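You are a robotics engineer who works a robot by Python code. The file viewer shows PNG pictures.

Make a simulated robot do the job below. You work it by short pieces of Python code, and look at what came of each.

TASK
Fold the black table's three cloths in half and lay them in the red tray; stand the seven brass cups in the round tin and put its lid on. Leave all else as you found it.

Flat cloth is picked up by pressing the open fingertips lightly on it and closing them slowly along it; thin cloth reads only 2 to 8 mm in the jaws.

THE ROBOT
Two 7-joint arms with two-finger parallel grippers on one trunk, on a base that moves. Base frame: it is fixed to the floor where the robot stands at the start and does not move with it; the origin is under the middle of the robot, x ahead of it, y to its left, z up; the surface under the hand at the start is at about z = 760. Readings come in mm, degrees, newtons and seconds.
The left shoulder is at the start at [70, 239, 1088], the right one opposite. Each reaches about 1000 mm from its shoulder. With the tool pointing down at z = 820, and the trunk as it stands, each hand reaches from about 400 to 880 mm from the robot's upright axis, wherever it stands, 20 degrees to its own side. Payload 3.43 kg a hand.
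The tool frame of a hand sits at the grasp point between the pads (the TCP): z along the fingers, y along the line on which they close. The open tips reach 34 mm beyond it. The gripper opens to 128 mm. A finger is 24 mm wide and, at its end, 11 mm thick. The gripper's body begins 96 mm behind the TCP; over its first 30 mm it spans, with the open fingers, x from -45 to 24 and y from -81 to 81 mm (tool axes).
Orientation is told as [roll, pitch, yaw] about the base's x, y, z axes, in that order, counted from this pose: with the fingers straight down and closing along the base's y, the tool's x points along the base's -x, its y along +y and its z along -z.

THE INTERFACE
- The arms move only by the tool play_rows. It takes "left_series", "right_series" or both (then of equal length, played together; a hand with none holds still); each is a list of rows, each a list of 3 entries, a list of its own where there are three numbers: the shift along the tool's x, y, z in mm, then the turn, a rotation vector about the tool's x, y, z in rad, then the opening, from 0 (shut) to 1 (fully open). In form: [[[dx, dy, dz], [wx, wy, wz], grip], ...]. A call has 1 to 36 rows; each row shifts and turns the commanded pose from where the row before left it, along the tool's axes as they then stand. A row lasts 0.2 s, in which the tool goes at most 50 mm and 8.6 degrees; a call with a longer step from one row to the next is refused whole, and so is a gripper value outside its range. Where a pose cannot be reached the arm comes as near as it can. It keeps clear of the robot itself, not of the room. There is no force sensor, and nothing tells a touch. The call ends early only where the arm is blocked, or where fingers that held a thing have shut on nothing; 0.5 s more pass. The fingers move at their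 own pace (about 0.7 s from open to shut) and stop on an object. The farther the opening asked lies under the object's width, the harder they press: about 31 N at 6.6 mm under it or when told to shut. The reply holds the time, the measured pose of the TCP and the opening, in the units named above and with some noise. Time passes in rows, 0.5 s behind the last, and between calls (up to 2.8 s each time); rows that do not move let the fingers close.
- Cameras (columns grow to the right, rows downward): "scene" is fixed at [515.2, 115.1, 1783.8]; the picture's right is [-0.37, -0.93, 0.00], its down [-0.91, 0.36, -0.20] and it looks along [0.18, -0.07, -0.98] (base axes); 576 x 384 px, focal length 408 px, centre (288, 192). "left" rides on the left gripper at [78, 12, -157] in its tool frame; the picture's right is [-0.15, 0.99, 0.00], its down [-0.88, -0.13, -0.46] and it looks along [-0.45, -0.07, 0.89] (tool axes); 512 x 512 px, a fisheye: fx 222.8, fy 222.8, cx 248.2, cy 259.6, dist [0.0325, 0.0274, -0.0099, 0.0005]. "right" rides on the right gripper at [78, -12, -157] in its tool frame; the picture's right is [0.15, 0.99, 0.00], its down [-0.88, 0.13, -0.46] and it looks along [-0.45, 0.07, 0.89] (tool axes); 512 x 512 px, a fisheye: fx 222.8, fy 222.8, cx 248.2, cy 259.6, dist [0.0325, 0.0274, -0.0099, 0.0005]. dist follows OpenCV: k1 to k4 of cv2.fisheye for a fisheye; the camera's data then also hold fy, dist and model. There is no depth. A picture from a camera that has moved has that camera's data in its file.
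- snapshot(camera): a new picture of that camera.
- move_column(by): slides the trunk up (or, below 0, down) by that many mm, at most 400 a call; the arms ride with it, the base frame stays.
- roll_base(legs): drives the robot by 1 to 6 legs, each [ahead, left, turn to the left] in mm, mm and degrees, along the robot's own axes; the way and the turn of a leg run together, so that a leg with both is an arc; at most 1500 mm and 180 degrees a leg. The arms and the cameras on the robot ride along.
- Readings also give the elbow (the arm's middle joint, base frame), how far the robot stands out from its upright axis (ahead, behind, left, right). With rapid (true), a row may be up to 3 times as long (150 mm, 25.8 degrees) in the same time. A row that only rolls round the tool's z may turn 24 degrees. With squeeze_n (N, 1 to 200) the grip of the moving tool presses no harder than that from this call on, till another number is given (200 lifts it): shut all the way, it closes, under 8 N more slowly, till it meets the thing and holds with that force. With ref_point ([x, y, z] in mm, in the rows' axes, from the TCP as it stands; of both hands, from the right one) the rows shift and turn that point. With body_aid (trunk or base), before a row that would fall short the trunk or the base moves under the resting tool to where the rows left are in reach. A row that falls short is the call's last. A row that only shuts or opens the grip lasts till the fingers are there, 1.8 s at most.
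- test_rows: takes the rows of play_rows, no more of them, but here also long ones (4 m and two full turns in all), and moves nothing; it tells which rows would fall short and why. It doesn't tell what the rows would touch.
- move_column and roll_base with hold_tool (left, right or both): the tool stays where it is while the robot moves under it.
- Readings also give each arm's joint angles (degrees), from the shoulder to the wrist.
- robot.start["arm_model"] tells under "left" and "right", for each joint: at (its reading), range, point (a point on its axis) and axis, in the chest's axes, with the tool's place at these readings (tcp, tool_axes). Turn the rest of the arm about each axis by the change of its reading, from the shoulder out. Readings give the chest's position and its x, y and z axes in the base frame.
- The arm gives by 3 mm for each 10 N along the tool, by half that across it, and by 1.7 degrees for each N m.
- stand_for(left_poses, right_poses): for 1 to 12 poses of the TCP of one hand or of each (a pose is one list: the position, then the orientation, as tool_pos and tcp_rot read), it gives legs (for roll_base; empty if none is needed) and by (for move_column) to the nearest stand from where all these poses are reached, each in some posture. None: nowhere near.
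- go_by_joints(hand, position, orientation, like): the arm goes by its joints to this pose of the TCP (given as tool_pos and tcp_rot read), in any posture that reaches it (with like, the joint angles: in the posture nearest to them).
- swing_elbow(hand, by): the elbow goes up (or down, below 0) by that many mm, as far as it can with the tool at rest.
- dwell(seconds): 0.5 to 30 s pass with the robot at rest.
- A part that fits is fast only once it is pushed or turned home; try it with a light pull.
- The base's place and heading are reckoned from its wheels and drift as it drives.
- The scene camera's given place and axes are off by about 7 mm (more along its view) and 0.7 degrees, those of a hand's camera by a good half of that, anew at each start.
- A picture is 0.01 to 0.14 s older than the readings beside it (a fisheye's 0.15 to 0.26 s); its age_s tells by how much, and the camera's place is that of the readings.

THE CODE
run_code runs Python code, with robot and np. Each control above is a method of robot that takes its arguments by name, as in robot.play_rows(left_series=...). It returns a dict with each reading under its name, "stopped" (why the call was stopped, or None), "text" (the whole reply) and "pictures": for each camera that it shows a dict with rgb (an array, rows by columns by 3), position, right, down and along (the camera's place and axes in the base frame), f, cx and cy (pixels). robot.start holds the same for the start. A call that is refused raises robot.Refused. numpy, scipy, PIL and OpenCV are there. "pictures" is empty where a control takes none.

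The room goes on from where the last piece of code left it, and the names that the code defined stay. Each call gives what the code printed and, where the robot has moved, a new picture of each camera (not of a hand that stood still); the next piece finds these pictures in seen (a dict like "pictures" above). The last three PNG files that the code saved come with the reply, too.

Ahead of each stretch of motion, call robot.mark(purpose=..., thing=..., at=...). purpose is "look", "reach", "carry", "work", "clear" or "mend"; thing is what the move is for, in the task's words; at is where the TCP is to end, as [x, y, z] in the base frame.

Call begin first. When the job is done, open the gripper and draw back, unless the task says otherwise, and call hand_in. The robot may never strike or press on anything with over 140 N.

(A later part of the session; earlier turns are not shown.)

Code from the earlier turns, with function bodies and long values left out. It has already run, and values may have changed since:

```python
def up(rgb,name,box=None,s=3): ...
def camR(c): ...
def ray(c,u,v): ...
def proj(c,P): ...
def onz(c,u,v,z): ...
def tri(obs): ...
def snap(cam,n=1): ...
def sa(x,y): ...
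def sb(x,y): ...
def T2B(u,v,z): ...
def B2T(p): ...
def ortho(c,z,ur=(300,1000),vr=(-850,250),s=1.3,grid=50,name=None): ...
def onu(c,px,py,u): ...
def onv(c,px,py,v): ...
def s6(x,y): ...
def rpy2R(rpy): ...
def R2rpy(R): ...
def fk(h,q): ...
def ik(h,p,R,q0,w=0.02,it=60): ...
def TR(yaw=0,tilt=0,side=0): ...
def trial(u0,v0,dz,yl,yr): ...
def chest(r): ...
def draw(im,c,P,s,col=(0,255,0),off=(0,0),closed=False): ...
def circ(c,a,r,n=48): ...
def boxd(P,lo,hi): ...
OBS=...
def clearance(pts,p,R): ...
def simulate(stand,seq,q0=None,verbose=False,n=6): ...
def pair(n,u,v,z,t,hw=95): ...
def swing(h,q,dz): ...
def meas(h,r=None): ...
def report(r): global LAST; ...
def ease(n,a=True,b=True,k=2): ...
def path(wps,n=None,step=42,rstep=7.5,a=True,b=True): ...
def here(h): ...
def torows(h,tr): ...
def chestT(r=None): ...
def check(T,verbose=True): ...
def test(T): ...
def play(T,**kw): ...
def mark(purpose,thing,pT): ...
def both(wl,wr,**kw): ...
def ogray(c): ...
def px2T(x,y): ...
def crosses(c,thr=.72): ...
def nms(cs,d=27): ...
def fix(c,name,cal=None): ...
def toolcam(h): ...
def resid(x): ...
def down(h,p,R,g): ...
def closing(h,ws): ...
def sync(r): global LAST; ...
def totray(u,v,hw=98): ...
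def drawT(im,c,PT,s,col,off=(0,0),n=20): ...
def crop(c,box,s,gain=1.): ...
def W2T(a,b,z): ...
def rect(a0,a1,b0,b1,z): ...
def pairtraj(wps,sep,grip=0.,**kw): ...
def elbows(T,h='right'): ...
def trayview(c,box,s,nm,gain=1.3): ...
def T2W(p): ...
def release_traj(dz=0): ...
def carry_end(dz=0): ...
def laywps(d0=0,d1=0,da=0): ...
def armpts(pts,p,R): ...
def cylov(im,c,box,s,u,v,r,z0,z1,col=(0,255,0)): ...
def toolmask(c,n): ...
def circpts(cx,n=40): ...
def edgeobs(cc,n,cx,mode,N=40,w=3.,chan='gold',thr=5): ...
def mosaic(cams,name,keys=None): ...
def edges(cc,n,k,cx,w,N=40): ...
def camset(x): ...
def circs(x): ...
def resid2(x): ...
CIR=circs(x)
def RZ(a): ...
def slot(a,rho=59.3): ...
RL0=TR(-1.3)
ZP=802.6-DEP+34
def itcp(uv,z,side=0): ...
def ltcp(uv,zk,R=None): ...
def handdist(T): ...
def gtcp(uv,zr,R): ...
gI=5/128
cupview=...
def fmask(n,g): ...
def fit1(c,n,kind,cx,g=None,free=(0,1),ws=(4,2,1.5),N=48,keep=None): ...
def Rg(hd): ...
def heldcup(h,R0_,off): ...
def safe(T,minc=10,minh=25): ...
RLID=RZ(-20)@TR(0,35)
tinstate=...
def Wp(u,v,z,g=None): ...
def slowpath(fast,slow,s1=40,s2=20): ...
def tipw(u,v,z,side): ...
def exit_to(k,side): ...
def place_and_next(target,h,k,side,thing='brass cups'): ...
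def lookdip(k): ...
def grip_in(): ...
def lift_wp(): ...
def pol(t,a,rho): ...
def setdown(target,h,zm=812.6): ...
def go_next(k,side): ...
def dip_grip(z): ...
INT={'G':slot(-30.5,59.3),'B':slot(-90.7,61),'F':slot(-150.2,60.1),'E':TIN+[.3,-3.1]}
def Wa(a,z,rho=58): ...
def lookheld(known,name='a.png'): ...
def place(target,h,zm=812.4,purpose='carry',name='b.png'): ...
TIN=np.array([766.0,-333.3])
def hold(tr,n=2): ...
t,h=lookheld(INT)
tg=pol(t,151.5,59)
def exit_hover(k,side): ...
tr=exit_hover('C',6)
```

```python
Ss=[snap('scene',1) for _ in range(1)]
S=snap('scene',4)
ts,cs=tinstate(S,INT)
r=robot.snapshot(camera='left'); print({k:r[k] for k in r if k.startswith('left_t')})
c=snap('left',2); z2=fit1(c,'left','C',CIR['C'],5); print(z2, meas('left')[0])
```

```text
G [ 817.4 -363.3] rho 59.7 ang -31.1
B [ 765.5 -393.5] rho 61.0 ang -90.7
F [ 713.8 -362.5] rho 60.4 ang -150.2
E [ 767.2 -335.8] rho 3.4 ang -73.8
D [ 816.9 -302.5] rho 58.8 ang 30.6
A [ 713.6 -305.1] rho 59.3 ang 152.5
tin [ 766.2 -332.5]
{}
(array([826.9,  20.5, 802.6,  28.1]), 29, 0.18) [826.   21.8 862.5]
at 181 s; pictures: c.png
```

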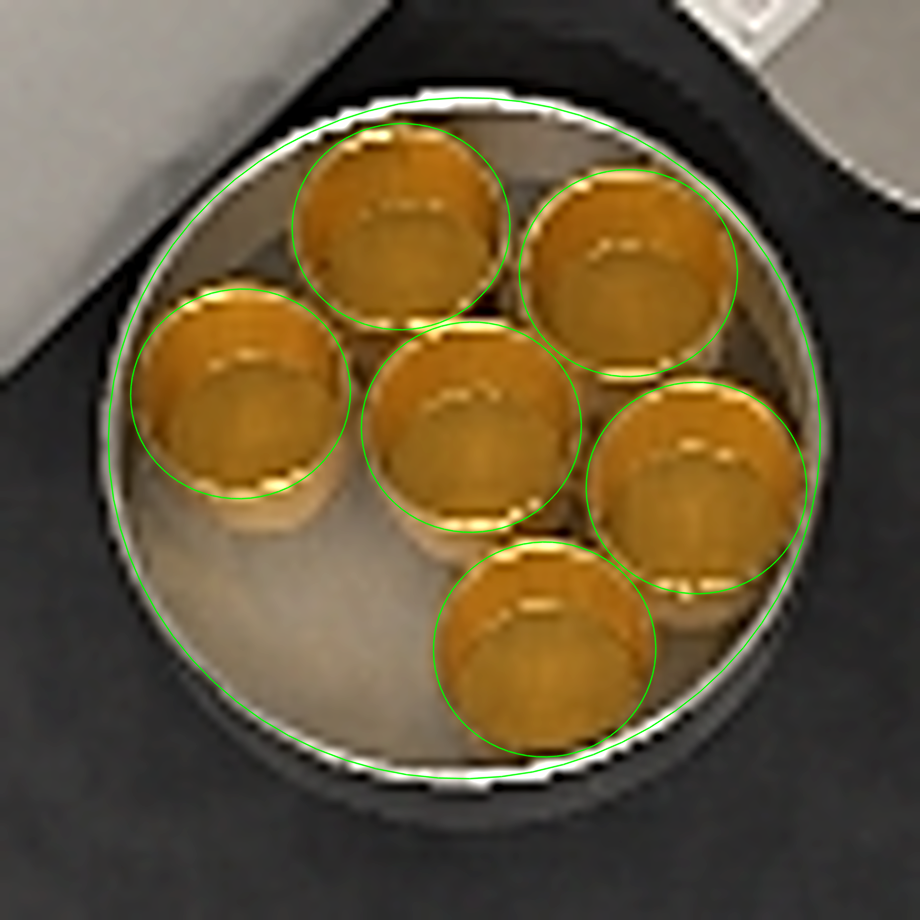

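```python
for k in cs: INT[k]=cs[k][:2]+[-.1,-1.2]
ok=dip_grip(z2[0])
if ok:
    p,R,g=here('left'); s_=slot(91.5,58)+[0,-.2]; d=s_-p[:2]
    fast=[(p,R,g),(np.r_[p[:2]+d*.01,ZP+22],R,g),(np.r_[p[:2]+d*.25,858],R,g),(np.r_[p[:2]+d*.6,873],R,g)]
    slow=[Wp(*(p[:2]+d*.9),871),Wp(*s_,864)]
    tr=hold(slowpath(fast,slow,38,24),2)
    for a in tr: print(a[0].round(1))
    T={'left':tr}
    if safe(T,minc=9):
        mark('carry','brass cups',np.r_[s_,812.4]); r=play(T,squeeze_n=9)
        c=snap('left',3); t,h=lookheld(INT)
```

```text
t 183.4 stopped None
left p [826.4  19.9 808.4] dcmd [-0.2  0.9 -1.5] drot [-0.3  0.2  0. ] w 19.2 q [  98.5   75.5 -103.1  107.1   90.7  -84.4   68.3] elb [ 675.5  324.6 1078. ]
right p [ 681.  -615.1  861.4] dcmd [ 1.  -0.1 -0.6] drot [-0.3  0.2  0.1] w 51.9 q [  97.5   26.5 -103.4   87.6 -110.4   55.9 -128.1] elb [ 229.  -657.8 1110. ]
grip ok True
[826.4  18.2 821.9]
[823.9   6.1 841.1]
[816.8 -27.5 852.2]
[809.5 -62.1 859.6]
[802.2 -96.8 866.7]
[ 794.8 -131.8  871.7]
[ 787.3 -167.2  873. ]
[ 779.9 -201.8  872.5]
[ 773.8 -230.6  871.7]
[ 768.8 -254.   870. ]
[ 765.8 -268.4  866.2]
[ 764.3 -275.5  864. ]
[ 764.3 -275.5  864. ]
[ 764.3 -275.5  864. ]
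 check left 14 rows; clear (10.0, 'conn/back', 0) jm (26, 6, 2) err 0.0 q [ 99.3  38.2 -99.2  92.4  97.1 -86.4  90.4] elb [ 741.6   61.6 1117.3]
 hands (183, 'body', 'body', 11)
t 186.6 stopped None
left p [ 764.5 -276.2  863.4] dcmd [ 0.2 -0.7 -0.6] drot [-0.3  0.2  0. ] w 19.5 q [ 99.3  38.8 -98.7  93.5  97.  -86.3  90.9] elb [ 741.6   65.2 1118. ]
right p [ 680.7 -615.6  861.3] dcmd [ 0.7 -0.6 -0.7] drot [-0.3  0.1  0.2] w 51.9 q [  97.6   26.6 -103.4   87.8 -110.6   56.  -127.9] elb [ 229.  -657.8 1111. ]
tin [ 766.6 -334.5] 71 0.17 held [ 765.8 -276.4  857.2] 8 0.12 off [ 1.3 -0.1] rho 58.2 ang 90.8
  G [ 816.8 -365.1] 26 0.14 rho 58.7 ang -31.3 dist to held 102.3
  B [ 765.4 -395.3] 45 0.37 rho 60.8 ang -91.2 dist to held 118.9
  F [ 714.3 -364.5] 47 0.48 rho 60.3 ang -150.2 dist to held 102.1
  E [ 767.  -338.3] 31 0.27 rho 3.8 ang -83.5 dist to held 61.9
  D [ 816.1 -305. ] 8 0.06 rho 57.6 ang 30.8 dist to held 57.8
  A [ 714.1 -307.1] 48 0.49 rho 59.3 ang 152.4 dist to held 60.2
at 187 s; pictures: scene, left, a.png
```

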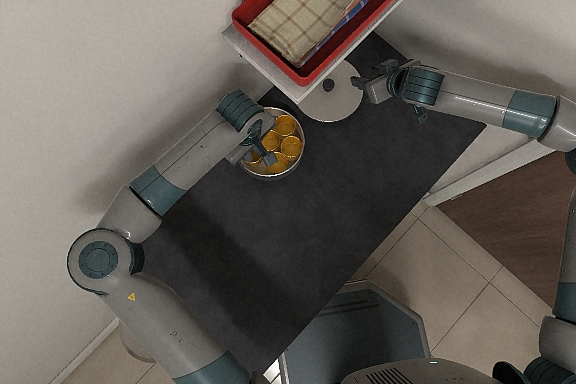

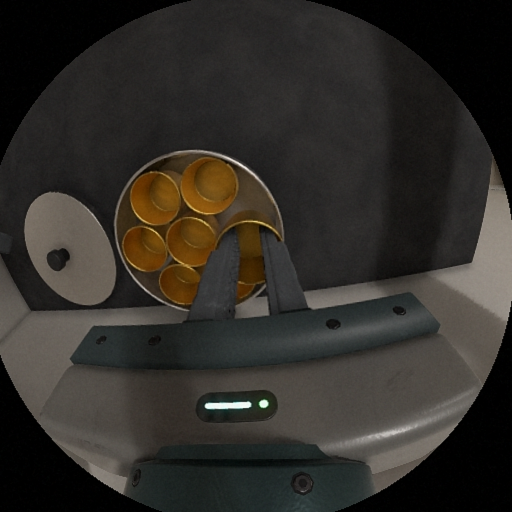

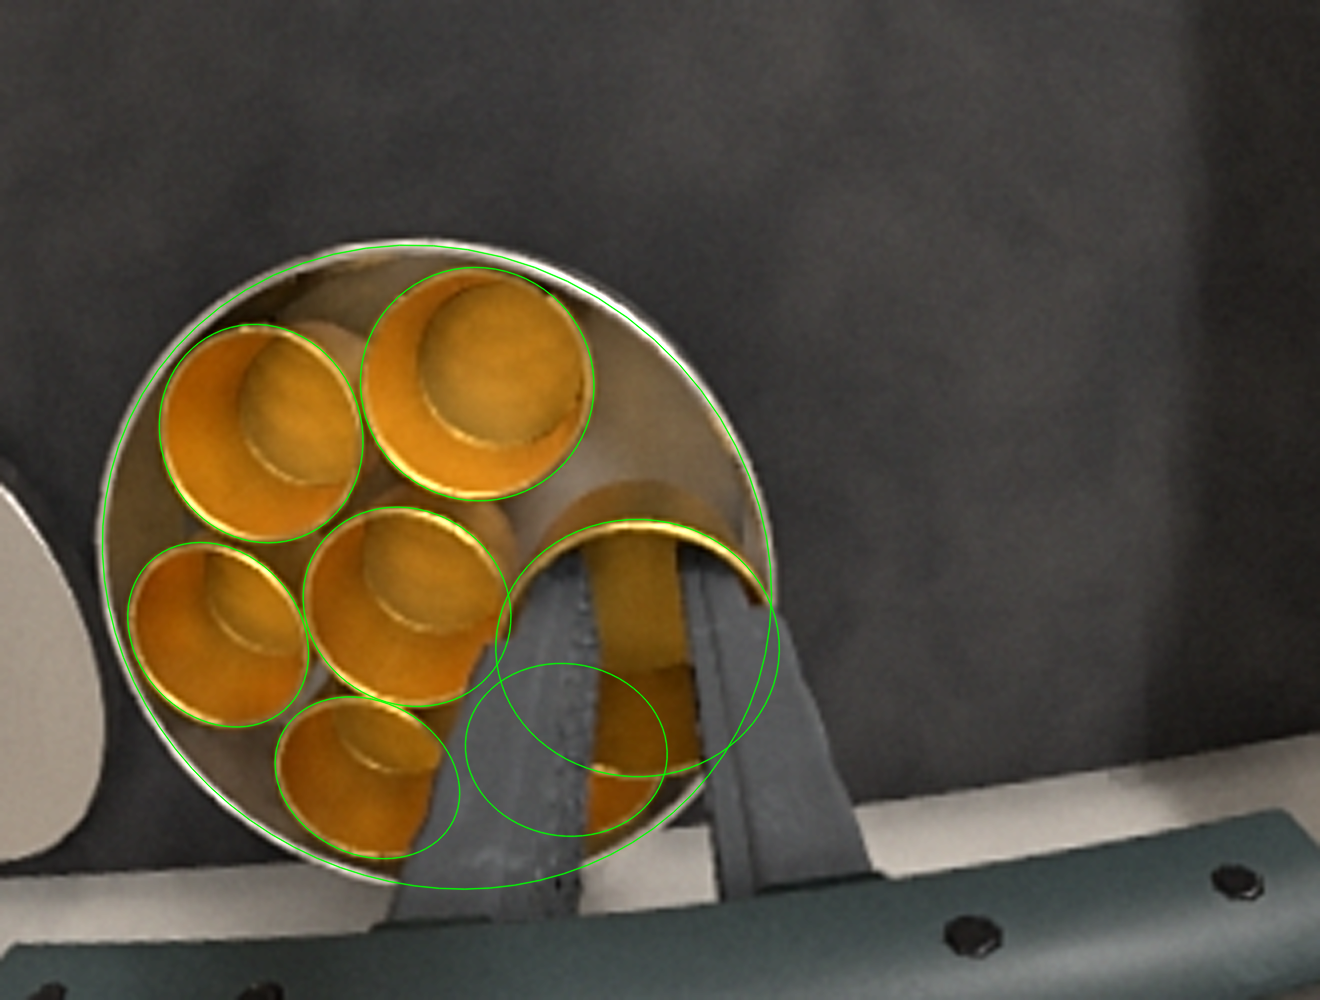

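```python
p,R,g=here('left'); q=p+[-.4,0,0]
zs=[857,846,835,825,818,814,812.6,812.6]
tr=[(np.r_[q[:2],z_],R,g) for z_ in zs]
T={'left':tr}
if safe(T,minc=9):
    mark('carry','brass cups',tr[-1][0]); r=play(T,squeeze_n=9)
    t,h=lookheld(INT)
```

```text
check left 8 rows; clear (36.0, 'fore/shelf', 0) jm (29, 6, 0) err 0.0 q [  95.    38.3 -100.5   92.9   93.6  -82.4   90.9] elb [ 744.1   59.5 1091.3]
 hands (183, 'body', 'body', 0)
t 188.7 stopped None
left p [ 764.3 -275.8  811.9] dcmd [ 0.4 -0.3 -0.7] drot [-0.3  0.2  0. ] w 19.5 q [ 94.7  38.8 -99.6  93.8  93.2 -82.7  91.4] elb [ 744.4   63.9 1090. ]
right p [ 680.7 -615.5  861.4] dcmd [ 0.7 -0.5 -0.6] drot [-0.3  0.1  0.2] w 51.9 q [  97.6   26.6 -103.4   87.8 -110.6   56.  -127.9] elb [ 229.  -657.8 1111. ]
tin [ 766.3 -332.8] 53 0.24 held [ 765.4 -275.9  805.7] 12 0.25 off [ 1.1 -0.1] rho 56.9 ang 91.0
  G [ 816.6 -363.4] 16 0.14 rho 58.9 ang -31.3 dist to held 101.4
  B [ 765.7 -393.7] 46 0.15 rho 60.9 ang -90.6 dist to held 117.8
  F [ 714.4 -362.8] 45 0.29 rho 59.9 ang -149.9 dist to held 100.8
  E [ 767.2 -336.8] 29 0.26 rho 4.1 ang -77.9 dist to held 61.0
  D [ 817.  -303.8] 8 0.08 rho 58.4 ang 29.8 dist to held 58.7
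  A [ 713.9 -305.5] 37 0.51 rho 59.1 ang 152.5 dist to held 59.4
at 189 s; pictures: scene, left, a.png
```

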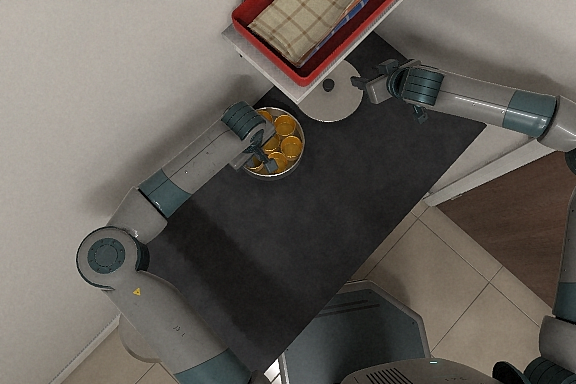

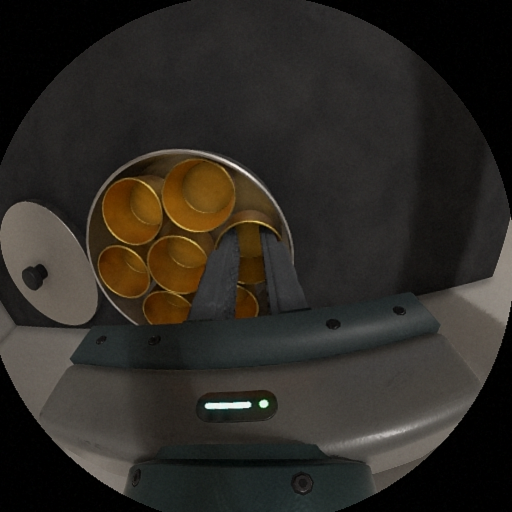

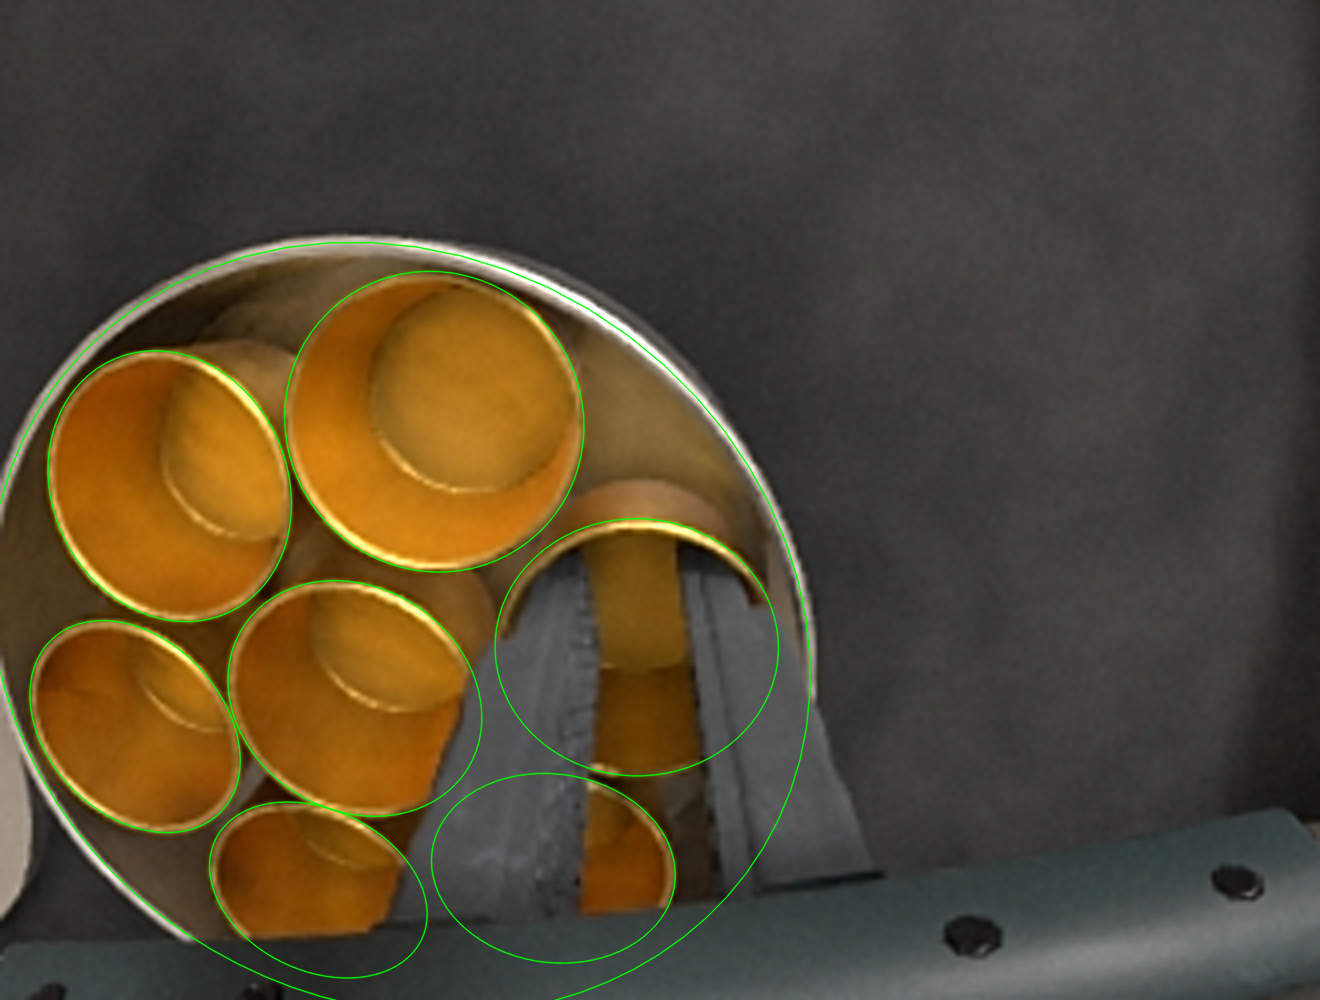

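```python
p,R,g=here('left'); mark('clear','brass cups',p); r=play({'left':[(p,R,gI)]})
snap('left',3); c=snap('left',2); pm=meas('left')[0]; z=fit1(c,'left','A',np.r_[pm[:2]+[.3,0],806,28.1],5,ws=(5,3,2,1.5)); t=fit1(c,'left','tin',CIR['tin'],5)[0]
d=z[0][:2]-t[:2]; off=z[0][:2]-pm[:2]
print('after release: off',off,z[1:],'tin',t[:2],'rho',np.linalg.norm(d).round(1),'ang',np.degrees(np.arctan2(d[1],d[0])).round(1))
cupview(c,'left',[z[0],t],(150,150,350,330),4,'b.png')
```

```text
t 189.8 stopped None
left p [ 764.2 -275.7  811.8] dcmd [ 0.4 -0.1 -0.8] drot [-0.1  0.2  0. ] w 4.8 q [ 94.7  38.8 -99.6  93.7  93.2 -82.9  91.4] elb [ 743.9   63.  1090. ]
right p [ 680.7 -615.5  861.3] dcmd [ 0.7 -0.5 -0.7] drot [-0.3  0.2  0.2] w 51.9 q [  97.5   26.6 -103.4   87.8 -110.6   56.  -127.9] elb [ 229.  -657.8 1111. ]
after release: off [-0.3  0.4] (23, 0.11) tin [ 766.3 -333.4] rho 58.2 ang 92.4
at 190 s; pictures: scene, left, b.png
```

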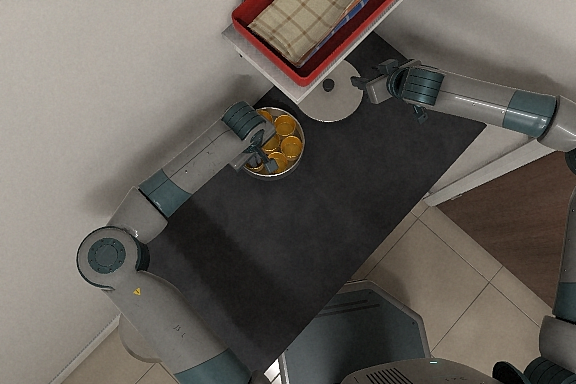

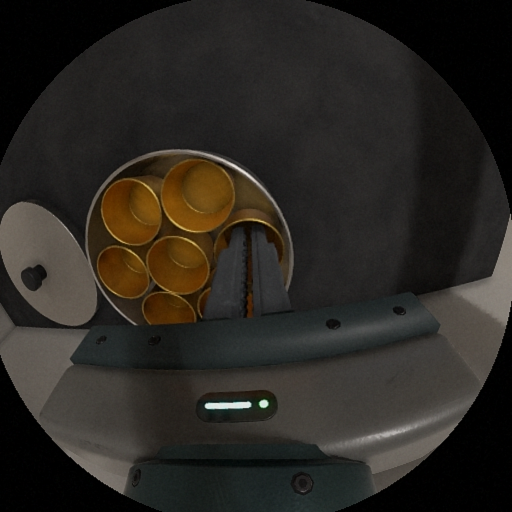

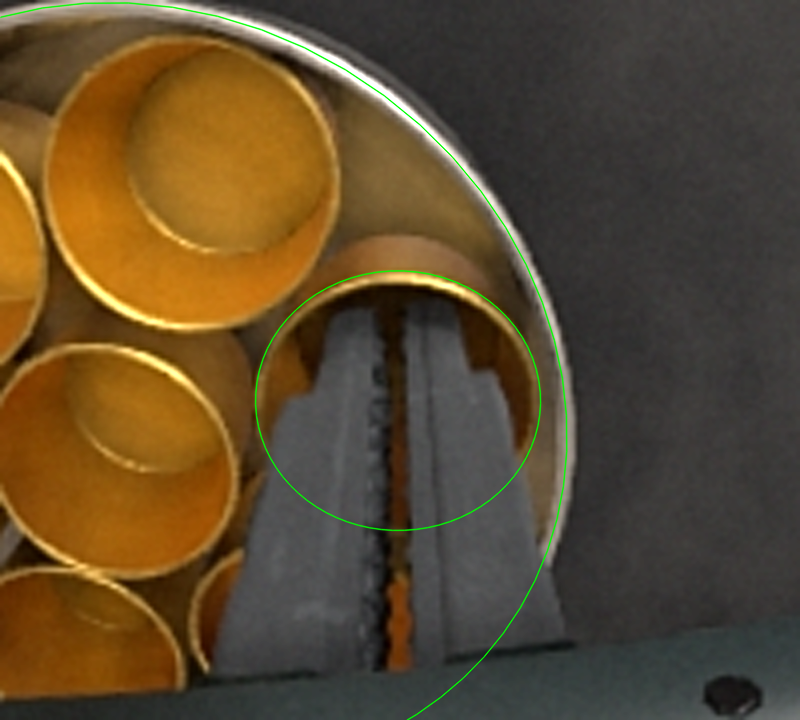

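```python
INT['C']=z[0][:2]
c=snap('right',4); L=fit1(c,'right','lid',CIR['lid'],52); print(L)
L3=fit1(c,'right','lid',CIR['lid'],52,free=(0,1,3)); print(L3)
tt=fit1(c,'right','tin',CIR['tin'],52); print(tt)
Lc=L[0]
cupview(c,'right',[Lc,np.r_[Lc[:2],797,16],np.r_[Lc[:2],786,16],np.r_[Lc[:2],760,96.4]],(60,60,420,340),3,'a.png')
print(RLID.round(3), ltcp(Lc[:2],791.5))
print(OBS)
```

```text
(array([ 761.4, -561.8,  770.9,   96.4]), 82, 0.11)
(array([ 761.2, -561.8,  770.9,   96.2]), 82, 0.08)
(array([ 768.9, -333.8,  809.9,   90.5]), 49, 0.15)
[[-0.8  0.3  0.5]
 [ 0.3  0.9 -0.2]
 [-0.6  0.  -0.8]] [ 750.1 -557.7  808.7]
{'back': ([884, -3000, 0], [1500, 3000, 3000]), 'side': ([280, -1000, 0], [1500, -784, 3000]), 'frame': ([218, -1000, 0], [285, -766, 3000]), 'shelf': ([689, -712, 1119], [890, -349, 1141]), 'tray': ([695, -692, 1130], [885, -369, 1177])}
at 190 s; pictures: a.png
```

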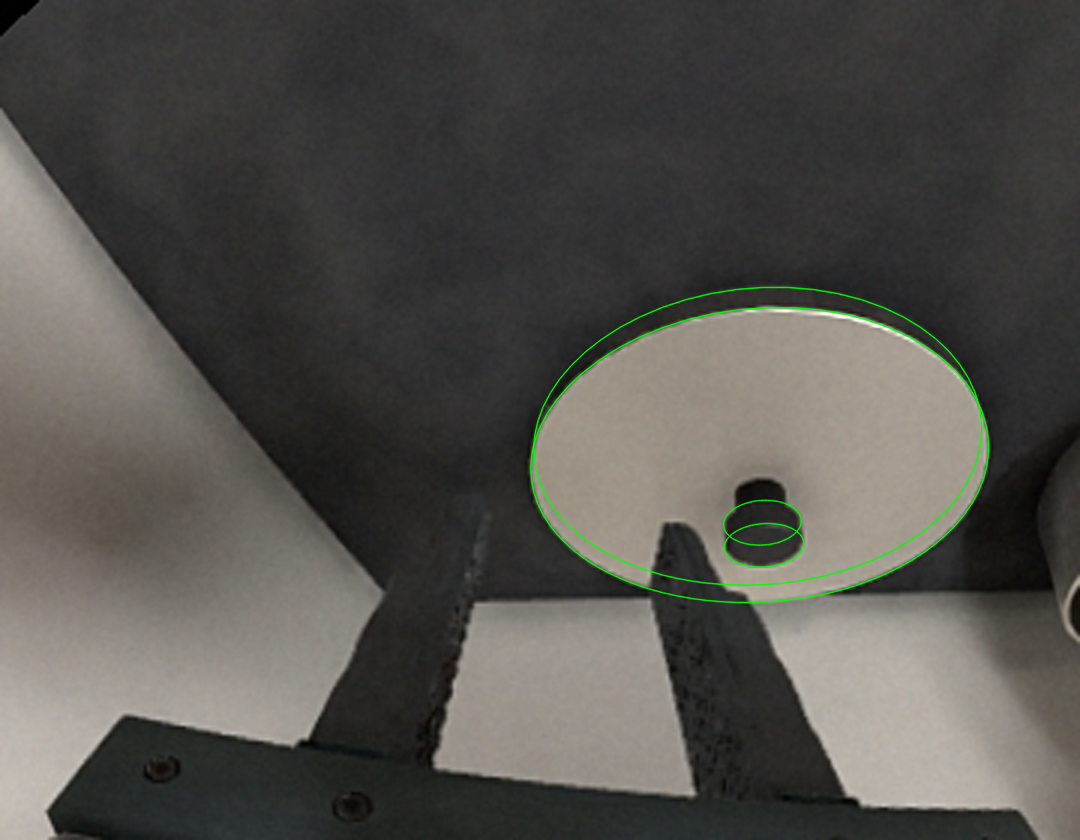

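```python
p,R,g=here('left'); u,v=p[:2]; z0=p[2]-34
A=[tipw(u,v,z0+9,0),tipw(u,v,z0+26,0),tipw(u,v+.5,820,0)]
PARK=np.array([715,-70,868.])
W=[A[-1],tipw(u-1,v+10,829,0),(np.array([750,-205,870.]),RL0,.4),(PARK,RL0,1.)]
trL=A+path(W,step=38,rstep=6)
KN=np.array([760.7,-561.0]); G_=ltcp(KN,791.5)+[-.7,.5,.7]
pre=G_-RLID[:,2]*32
n=len(trL)
trR=path([here('right'),(np.array([712,-570,852.]),RLID,52/128),(pre,RLID,52/128)],n=n-1); trR=hold(trR,1)
T={'left':trL,'right':trR}
print(safe(T))
# whole lid way
Rg=RLID
way=[(pre,Rg,.4),(G_,Rg,.4),(G_+[0,5,45],Rg,.2),(G_+[1,50,62],Rg,.2),(ltcp(TIN,852),Rg,.2),(ltcp(TIN,833),Rg,.2)]
tr=trR+path(way); check({'right':tr})
print(handdist({'right':tr,'left':trL+[trL[-1]]*(len(tr)-len(trL))}))
for a in trR: print(a[0].round(1))
```

```text
check left 11 rows; clear (37.0, 'fore/shelf', 2) jm (21, 4, 10) err 0.0 q [102.4  66.6 -98.9 122.8  95.5 -89.4  92.6] elb [ 705.6  268.2 1104.1]
 check right 11 rows; clear (55.0, 'upper/frame', 0) jm (40, 2, 8) err 0.0 q [  94.6   16.6 -103.6   81.6 -113.3   56.2 -122.6] elb [ 292.  -617.4 1092.2]
 hands (157, 'body', 'body', 3)
True
 check right 21 rows; clear (42.0, 'fore/shelf', 16) jm (20, 2, 20) err 0.0 q [  97.    -2.5 -102.7   85.8 -117.1   67.6 -100.6] elb [ 384.7 -508.4 1111.2]
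 hands (69, 'fing', 'body', 20)
69
[ 681.9 -611.8  861.9]
[ 685.8 -605.6  861.5]
[ 691.9 -596.4  860.2]
[ 698.2 -587.5  858. ]
[ 704.7 -578.9  855.3]
[ 711.5 -570.6  852.2]
[ 718.3 -563.   848. ]
[ 724.9 -556.2  842.2]
[ 729.2 -552.1  837.8]
[ 731.4 -550.1  835.6]
[ 731.4 -550.1  835.6]
at 190 s; pictures: none, as the robot has not moved
```

```python
PARK=np.array([730,-35,866.])
W=[A[-1],tipw(u-1,v+10,829,0),(np.array([754,-195,868.]),RL0,.35),(PARK,RL0,1.)]
trL=A+path(W,step=40,rstep=6); n=len(trL)
trR=path([here('right'),(np.array([712,-570,852.]),RLID,52/128),(pre,RLID,52/128)],n=n-2); trR=hold(trR,2)
T={'left':trL,'right':trR}
if safe(T):
    mark('reach','lid',G_); r=play(T)
    c=snap('right',4); L=fit1(c,'right','lid',CIR['lid'],52); print(L); Lc=L[0]
    print(fit1(c,'right','lid',CIR['lid'],52,free=(0,1,2)))
    cupview(c,'right',[Lc,np.r_[Lc[:2],797,16],np.r_[Lc[:2],786,16]],(100,80,400,340),3,'a.png')
    S=snap('scene',4); ts,cs=tinstate(S,INT)
```

```text
check left 12 rows; clear (37.0, 'fore/shelf', 2) jm (22, 4, 11) err 0.0 q [102.7  71.6 -99.2 122.3  94.9 -90.3  87.3] elb [ 689.5  300.9 1097.5]
 check right 12 rows; clear (55.0, 'upper/frame', 0) jm (40, 2, 8) err 0.0 q [  94.6   16.6 -103.6   81.6 -113.3   56.2 -122.6] elb [ 292.  -617.4 1092.2]
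 hands (157, 'body', 'body', 3)
t 192.7 stopped None
left p [730.  -35.3 865. ] dcmd [ 0.  -0.3 -1. ] drot [0.  0.2 0. ] w 127.5 q [102.5  71.7 -98.6 122.9  94.9 -90.5  87.8] elb [ 688.1  302.1 1097. ]
right p [ 732.5 -550.7  834.8] dcmd [ 1.  -0.6 -0.8] drot [-0.3  0.2  0.2] w 51.9 q [  94.7   16.9 -103.4   82.2 -113.7   56.7 -122.4] elb [ 289.9 -618.1 1094. ]
(array([ 762.1, -561.4,  770.9,   96.4]), 74, 0.16)
(array([ 762.2, -561.5,  770.5,   96.4]), 74, 0.1)
G [ 817.4 -363.4] rho 59.8 ang -31.2
B [ 765.6 -393.6] rho 61.1 ang -90.6
F [ 714.  -362.3] rho 60.2 ang -150.2
E [ 767.1 -335.9] rho 3.6 ang -75.5
D [ 817.6 -302.9] rho 59.2 ang 29.9
A [ 713.6 -305.3] rho 59.2 ang 152.8
C [ 763.8 -274.3] rho 58.2 ang 92.4
tin [ 766.3 -332.4]
at 193 s; pictures: scene, right, left, a.png, c.png
```

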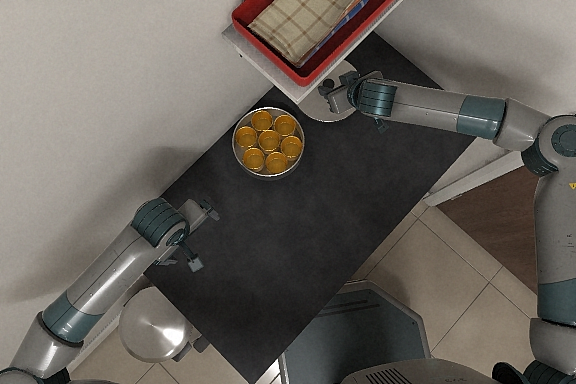

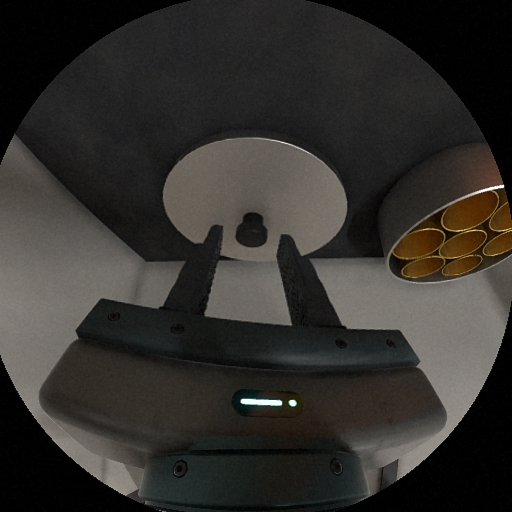

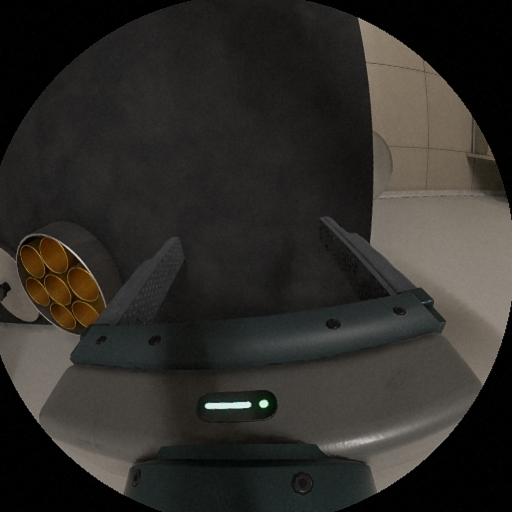

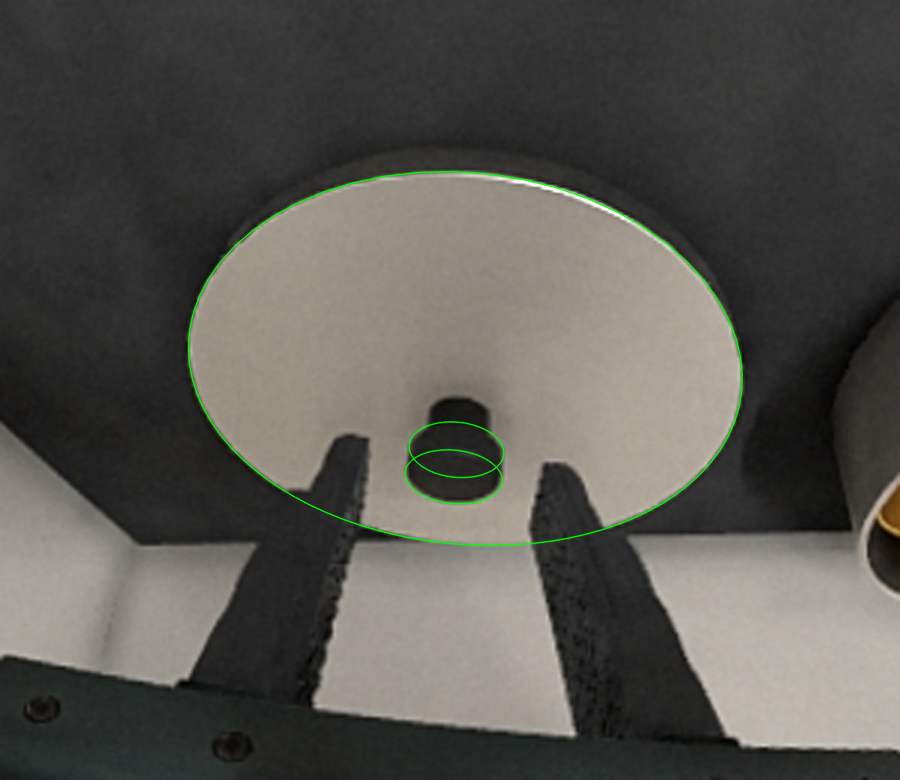

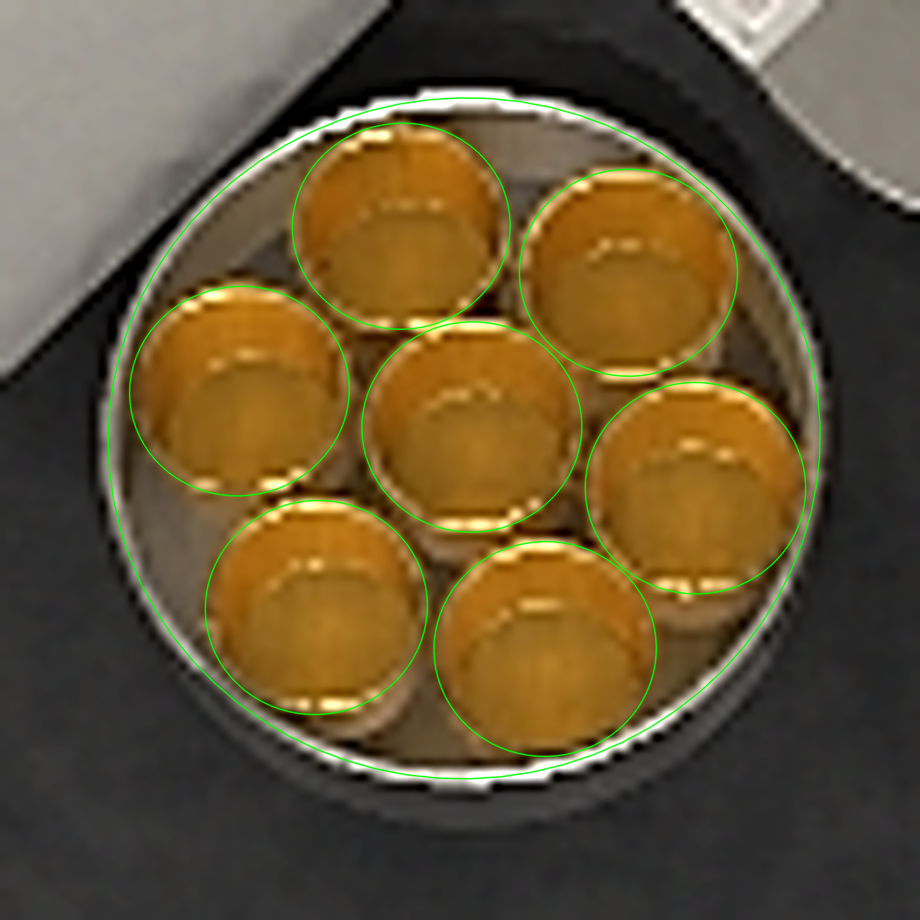

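```python
KN=np.array([761.6,-561.2]); G_=ltcp(KN,791.5)+[-1.0,.6,.9]
tr=path([here('right'),(G_,RLID,48/128)],step=14)+[(G_,RLID,40/128),(G_,RLID,0.)]
T={'right':tr}
if safe(T):
    mark('reach','lid',G_); r=play(T,squeeze_n=30)
    c=snap('right',4); L=fit1(c,'right','lid',CIR['lid'],31); print(L); Lc=L[0]
    cupview(c,'right',[Lc,np.r_[Lc[:2],797,16],np.r_[Lc[:2],786,16]],(100,80,400,340),3,'a.png')
    cG=c; mG=meas('right')
    print(fit1(c,'right','tin',CIR['tin'],31))
```

```text
check right 7 rows; clear (82.0, 'fore/shelf', 0) jm (37, 2, 4) err 0.0 q [  91.8   14.4 -103.8   75.8 -113.5   53.8 -125.3] elb [ 305.2 -605.6 1072.9]
 hands (326, 'fing', 'body', 0)
t 195.5 stopped None
left p [730.  -35.4 864.9] dcmd [-0.  -0.4 -1.1] drot [ 0.1  0.2 -0. ] w 127.5 q [102.4  71.7 -98.6 122.9  95.  -90.6  87.9] elb [ 689.   301.6 1098. ]
right p [ 750.3 -557.5  809.3] dcmd [ 1.  -1.  -0.3] drot [0.  0.1 0.2] w 30.9 q [  92.1   14.8 -103.7   76.6 -113.7   54.  -125.1] elb [ 302.2 -608.5 1075. ]
(array([ 762.2, -562.4,  770.9,   96.4]), 76, 0.21)
(array([ 769.6, -333.5,  809.9,   90.5]), 51, 0.18)
at 196 s; pictures: scene, right, a.png
```

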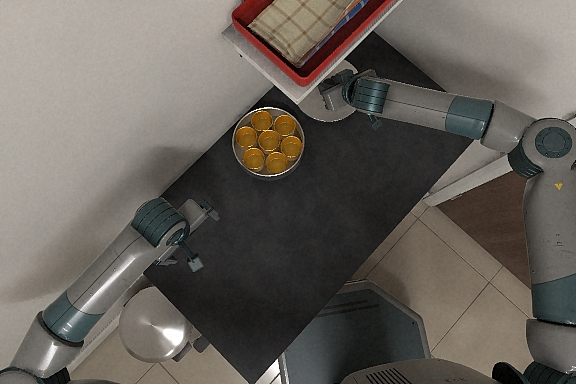

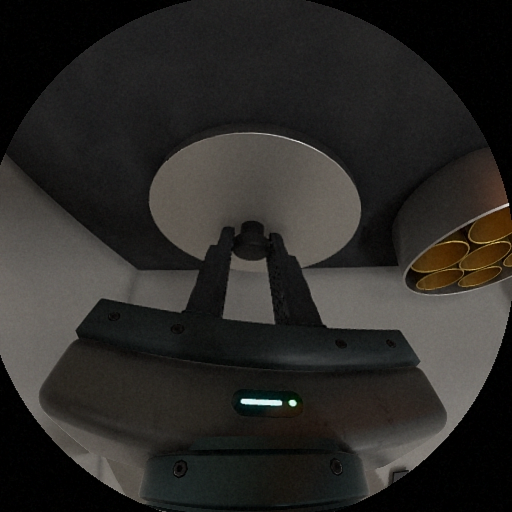

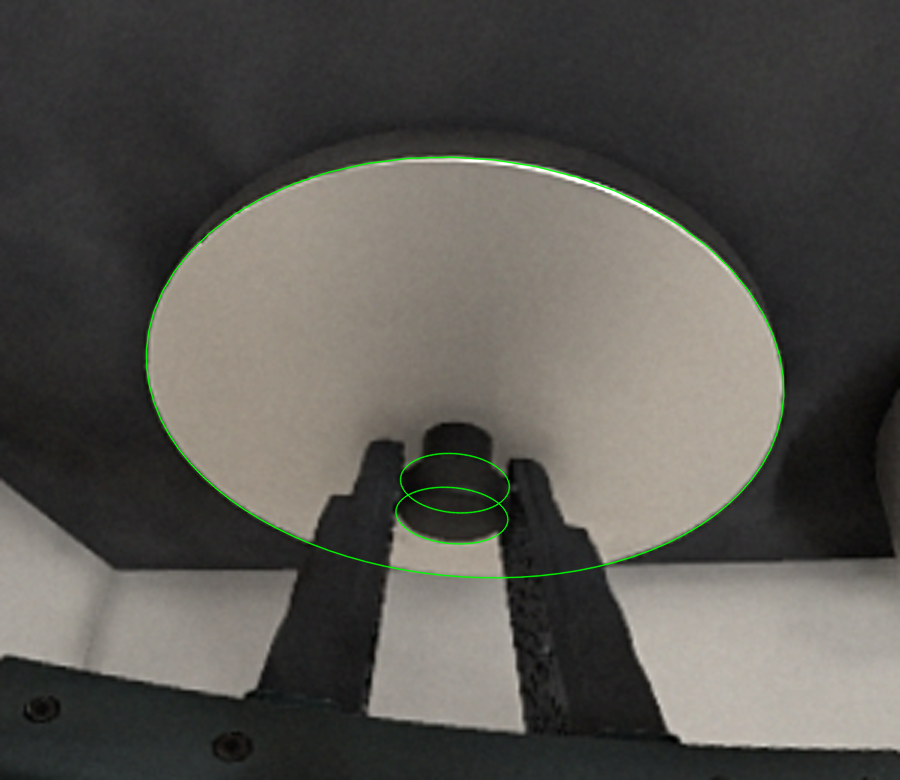

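```python
p,R,g=here('right'); D=np.array([7.0,228.4])
def Q(f,dz): return (p+np.r_[D*f,dz],R,g)
fast=[(p,R,g),Q(.005,22),Q(.05,52),Q(.2,68),Q(.6,72)]
slow=[Q(.9,68),Q(1,62)]
tr=hold(slowpath(fast,slow,30,20),2)
for a in tr: print((a[0]-p).round(1))
T={'right':tr}
if safe(T):
    mark('carry','lid',p+np.r_[D,41]); r=play(T,squeeze_n=30)
    pG=p.copy()
    dz=meas('right')[0][2]-mG[0][2]; print('dz',dz, meas('right')[0]-mG[0])
    c=snap('right',4); L=fit1(c,'right','lid',np.r_[TIN+[2.5,-1.5],770.9+dz,96.4],31,free=(0,1,2)); print(L); Lc=L[0]
    cupview(c,'right',[Lc,np.r_[Lc[:2],810,91.3],np.r_[Lc[:2],760,91.3]],(100,60,400,340),3,'a.png',2.2)
    S=snap('scene',4); Ls=fit1(S,'scene','lid',np.r_[TIN,770.9+dz,96.4]); print(Ls)
    cupview(S,'scene',[Ls[0],np.r_[766.3,-332.4,770.9+dz,96.4]],(222,92,314,184),10,'c.png',1.2)
    cl=snap('left',4); cupview(cl,'left',[],(0,190,160,360),6,'b.png',1.8)
```

```text
[0.  0.2 9.1]
[ 0.1  1.9 27.3]
[ 0.4 11.9 52.6]
[ 1.1 35.5 65.9]
[ 1.9 62.6 69.4]
[ 2.8 89.9 71. ]
[  3.6 117.3  71.8]
[  4.4 144.7  71.9]
[  5.2 170.2  71. ]
[  5.9 192.1  69.3]
[  6.5 210.9  67.1]
[  6.8 222.6  63.9]
[  7.  228.4  62. ]
[  7.  228.4  62. ]
[  7.  228.4  62. ]
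 check right 15 rows; clear (35.0, 'fore/shelf', 6) jm (21, 2, 11) err 0.0 q [  98.5   -2.4 -101.4   85.6 -115.3   68.5 -101.9] elb [ 383.4 -506.7 1123.6]
 hands (104, 'body', 'body', 12)
t 198.8 stopped None
left p [730.1 -35.5 864.9] dcmd [ 0.1 -0.5 -1.1] drot [ 0.1  0.2 -0. ] w 127.5 q [ 103.7   71.5 -100.   122.9   95.2  -90.2   87.9] elb [ 688.6  300.7 1100. ]
right p [ 757.3 -328.4  869.1] dcmd [ 1.  -0.3 -2.5] drot [-0.   0.1  0.1] w 30.9 q [  99.1   -2.4 -101.9   86.3 -115.2   68.2 -101.3] elb [ 382. -508. 1127.]
dz 59.80000000000007 [  7.  229.2  59.8]
(array([ 769.1, -333.4,  830.2,   96.4]), 53, 0.12)
(array([ 766.4, -331.9,  830.7,   96.4]), 79, 0.06)
at 199 s; pictures: scene, right, a.png, c.png, b.png
```

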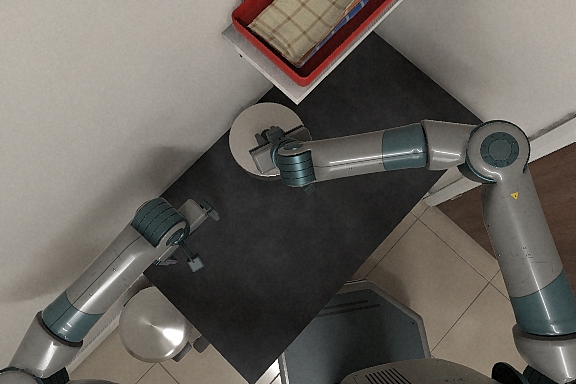

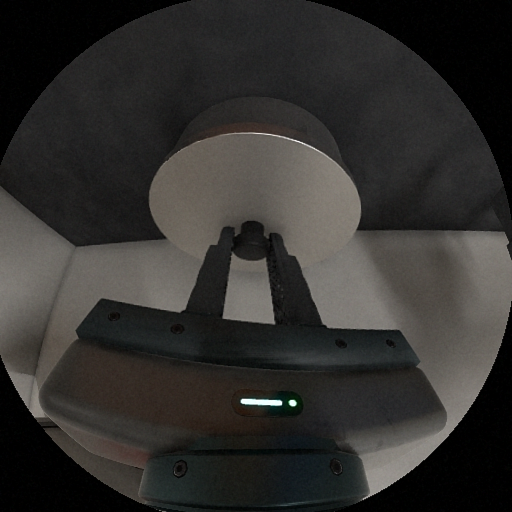

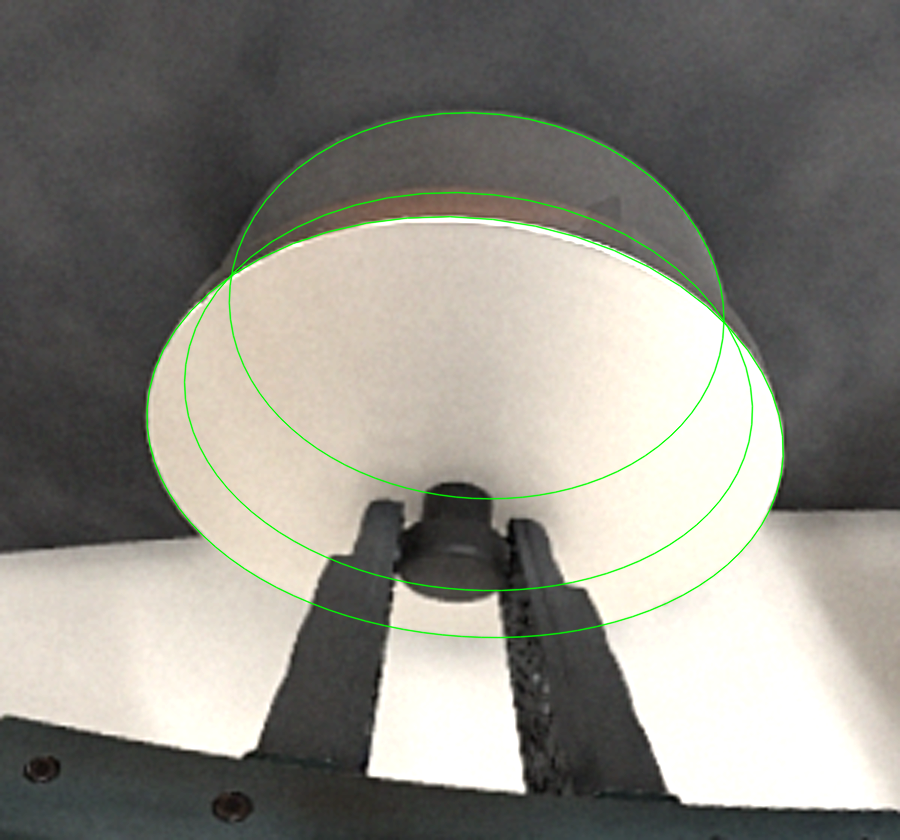

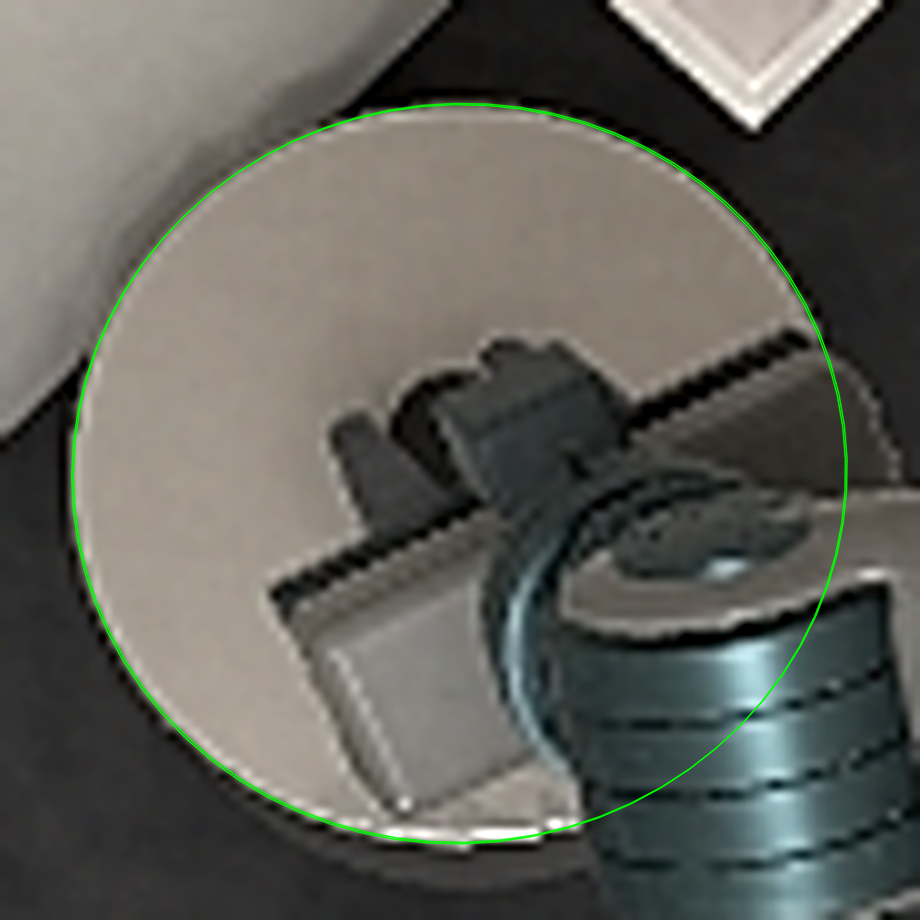

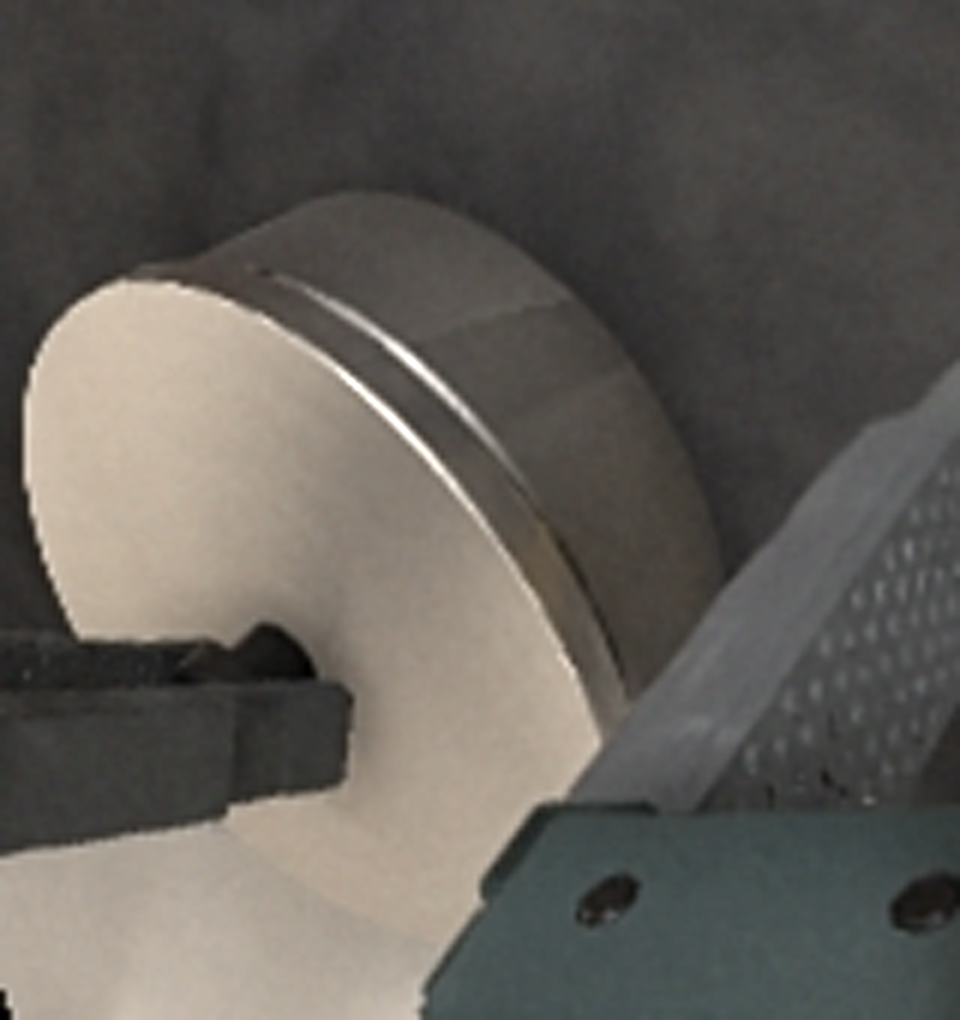

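```python
p,R,g=here('right'); q=p[:2]+[0,-.4]; print(p)
tr=[(np.r_[q,z_],R,g) for z_ in (868,863,858,854,851,849.5,849.5,849.5)]
T={'right':tr}
if safe(T):
    mark('work','lid',tr[-1][0]); r=play(T,squeeze_n=30)
    def lidlook():
        dz=meas('right')[0][2]-mG[0][2]; print('dz',dz, meas('right')[0]-mG[0])
        snap('right',2); c=snap('right',4); L=fit1(c,'right','lid',np.r_[TIN+[2.5,-1.5],770.9+dz,96.4],31,free=(0,1,2)); print('right',L); Lc=L[0]
        cupview(c,'right',[Lc,np.r_[Lc[:2],760,91.3]],(100,60,400,340),3,'a.png',2.2)
        S=snap('scene',4); Ls=fit1(S,'scene','lid',np.r_[TIN,770.9+dz,96.4]); print('scene',Ls)
        cl=snap('left',4); cupview(cl,'left',[],(0,190,160,360),6,'b.png',1.8); return cl
    cl1=lidlook()
```

```text
[ 756.3 -328.1  871.6]
 check right 8 rows; clear (65.0, 'fore/shelf', 0) jm (20, 2, 2) err 0.0 q [  97.2   -2.6 -103.1   85.5 -116.9   67.  -100.6] elb [ 385.4 -506.  1112.9]
 hands (104, 'body', 'body', 0)
t 200.5 stopped None
left p [729.7 -35.3 864.9] dcmd [-0.3 -0.3 -1.1] drot [ 0.1  0.2 -0. ] w 127.5 q [ 103.7   71.5 -100.1  122.8   95.1  -90.1   87.9] elb [ 688.6  300.7 1100. ]
right p [ 757.4 -328.8  851.2] dcmd [ 1.1 -0.4  1.7] drot [-0.1 -0.2  0.2] w 30.9 q [  97.6   -2.5 -102.9   86.2 -117.1   67.3 -100.3] elb [ 382.9 -508.4 1115. ]
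dz 41.90000000000009 [  7.1 228.7  41.9]
right (array([ 769.4, -333.9,  812.6,   96.4]), 56, 0.07)
scene (array([ 766.7, -332.4,  812.8,   96.4]), 79, 0.09)
at 201 s; pictures: scene, right, a.png, b.png
```

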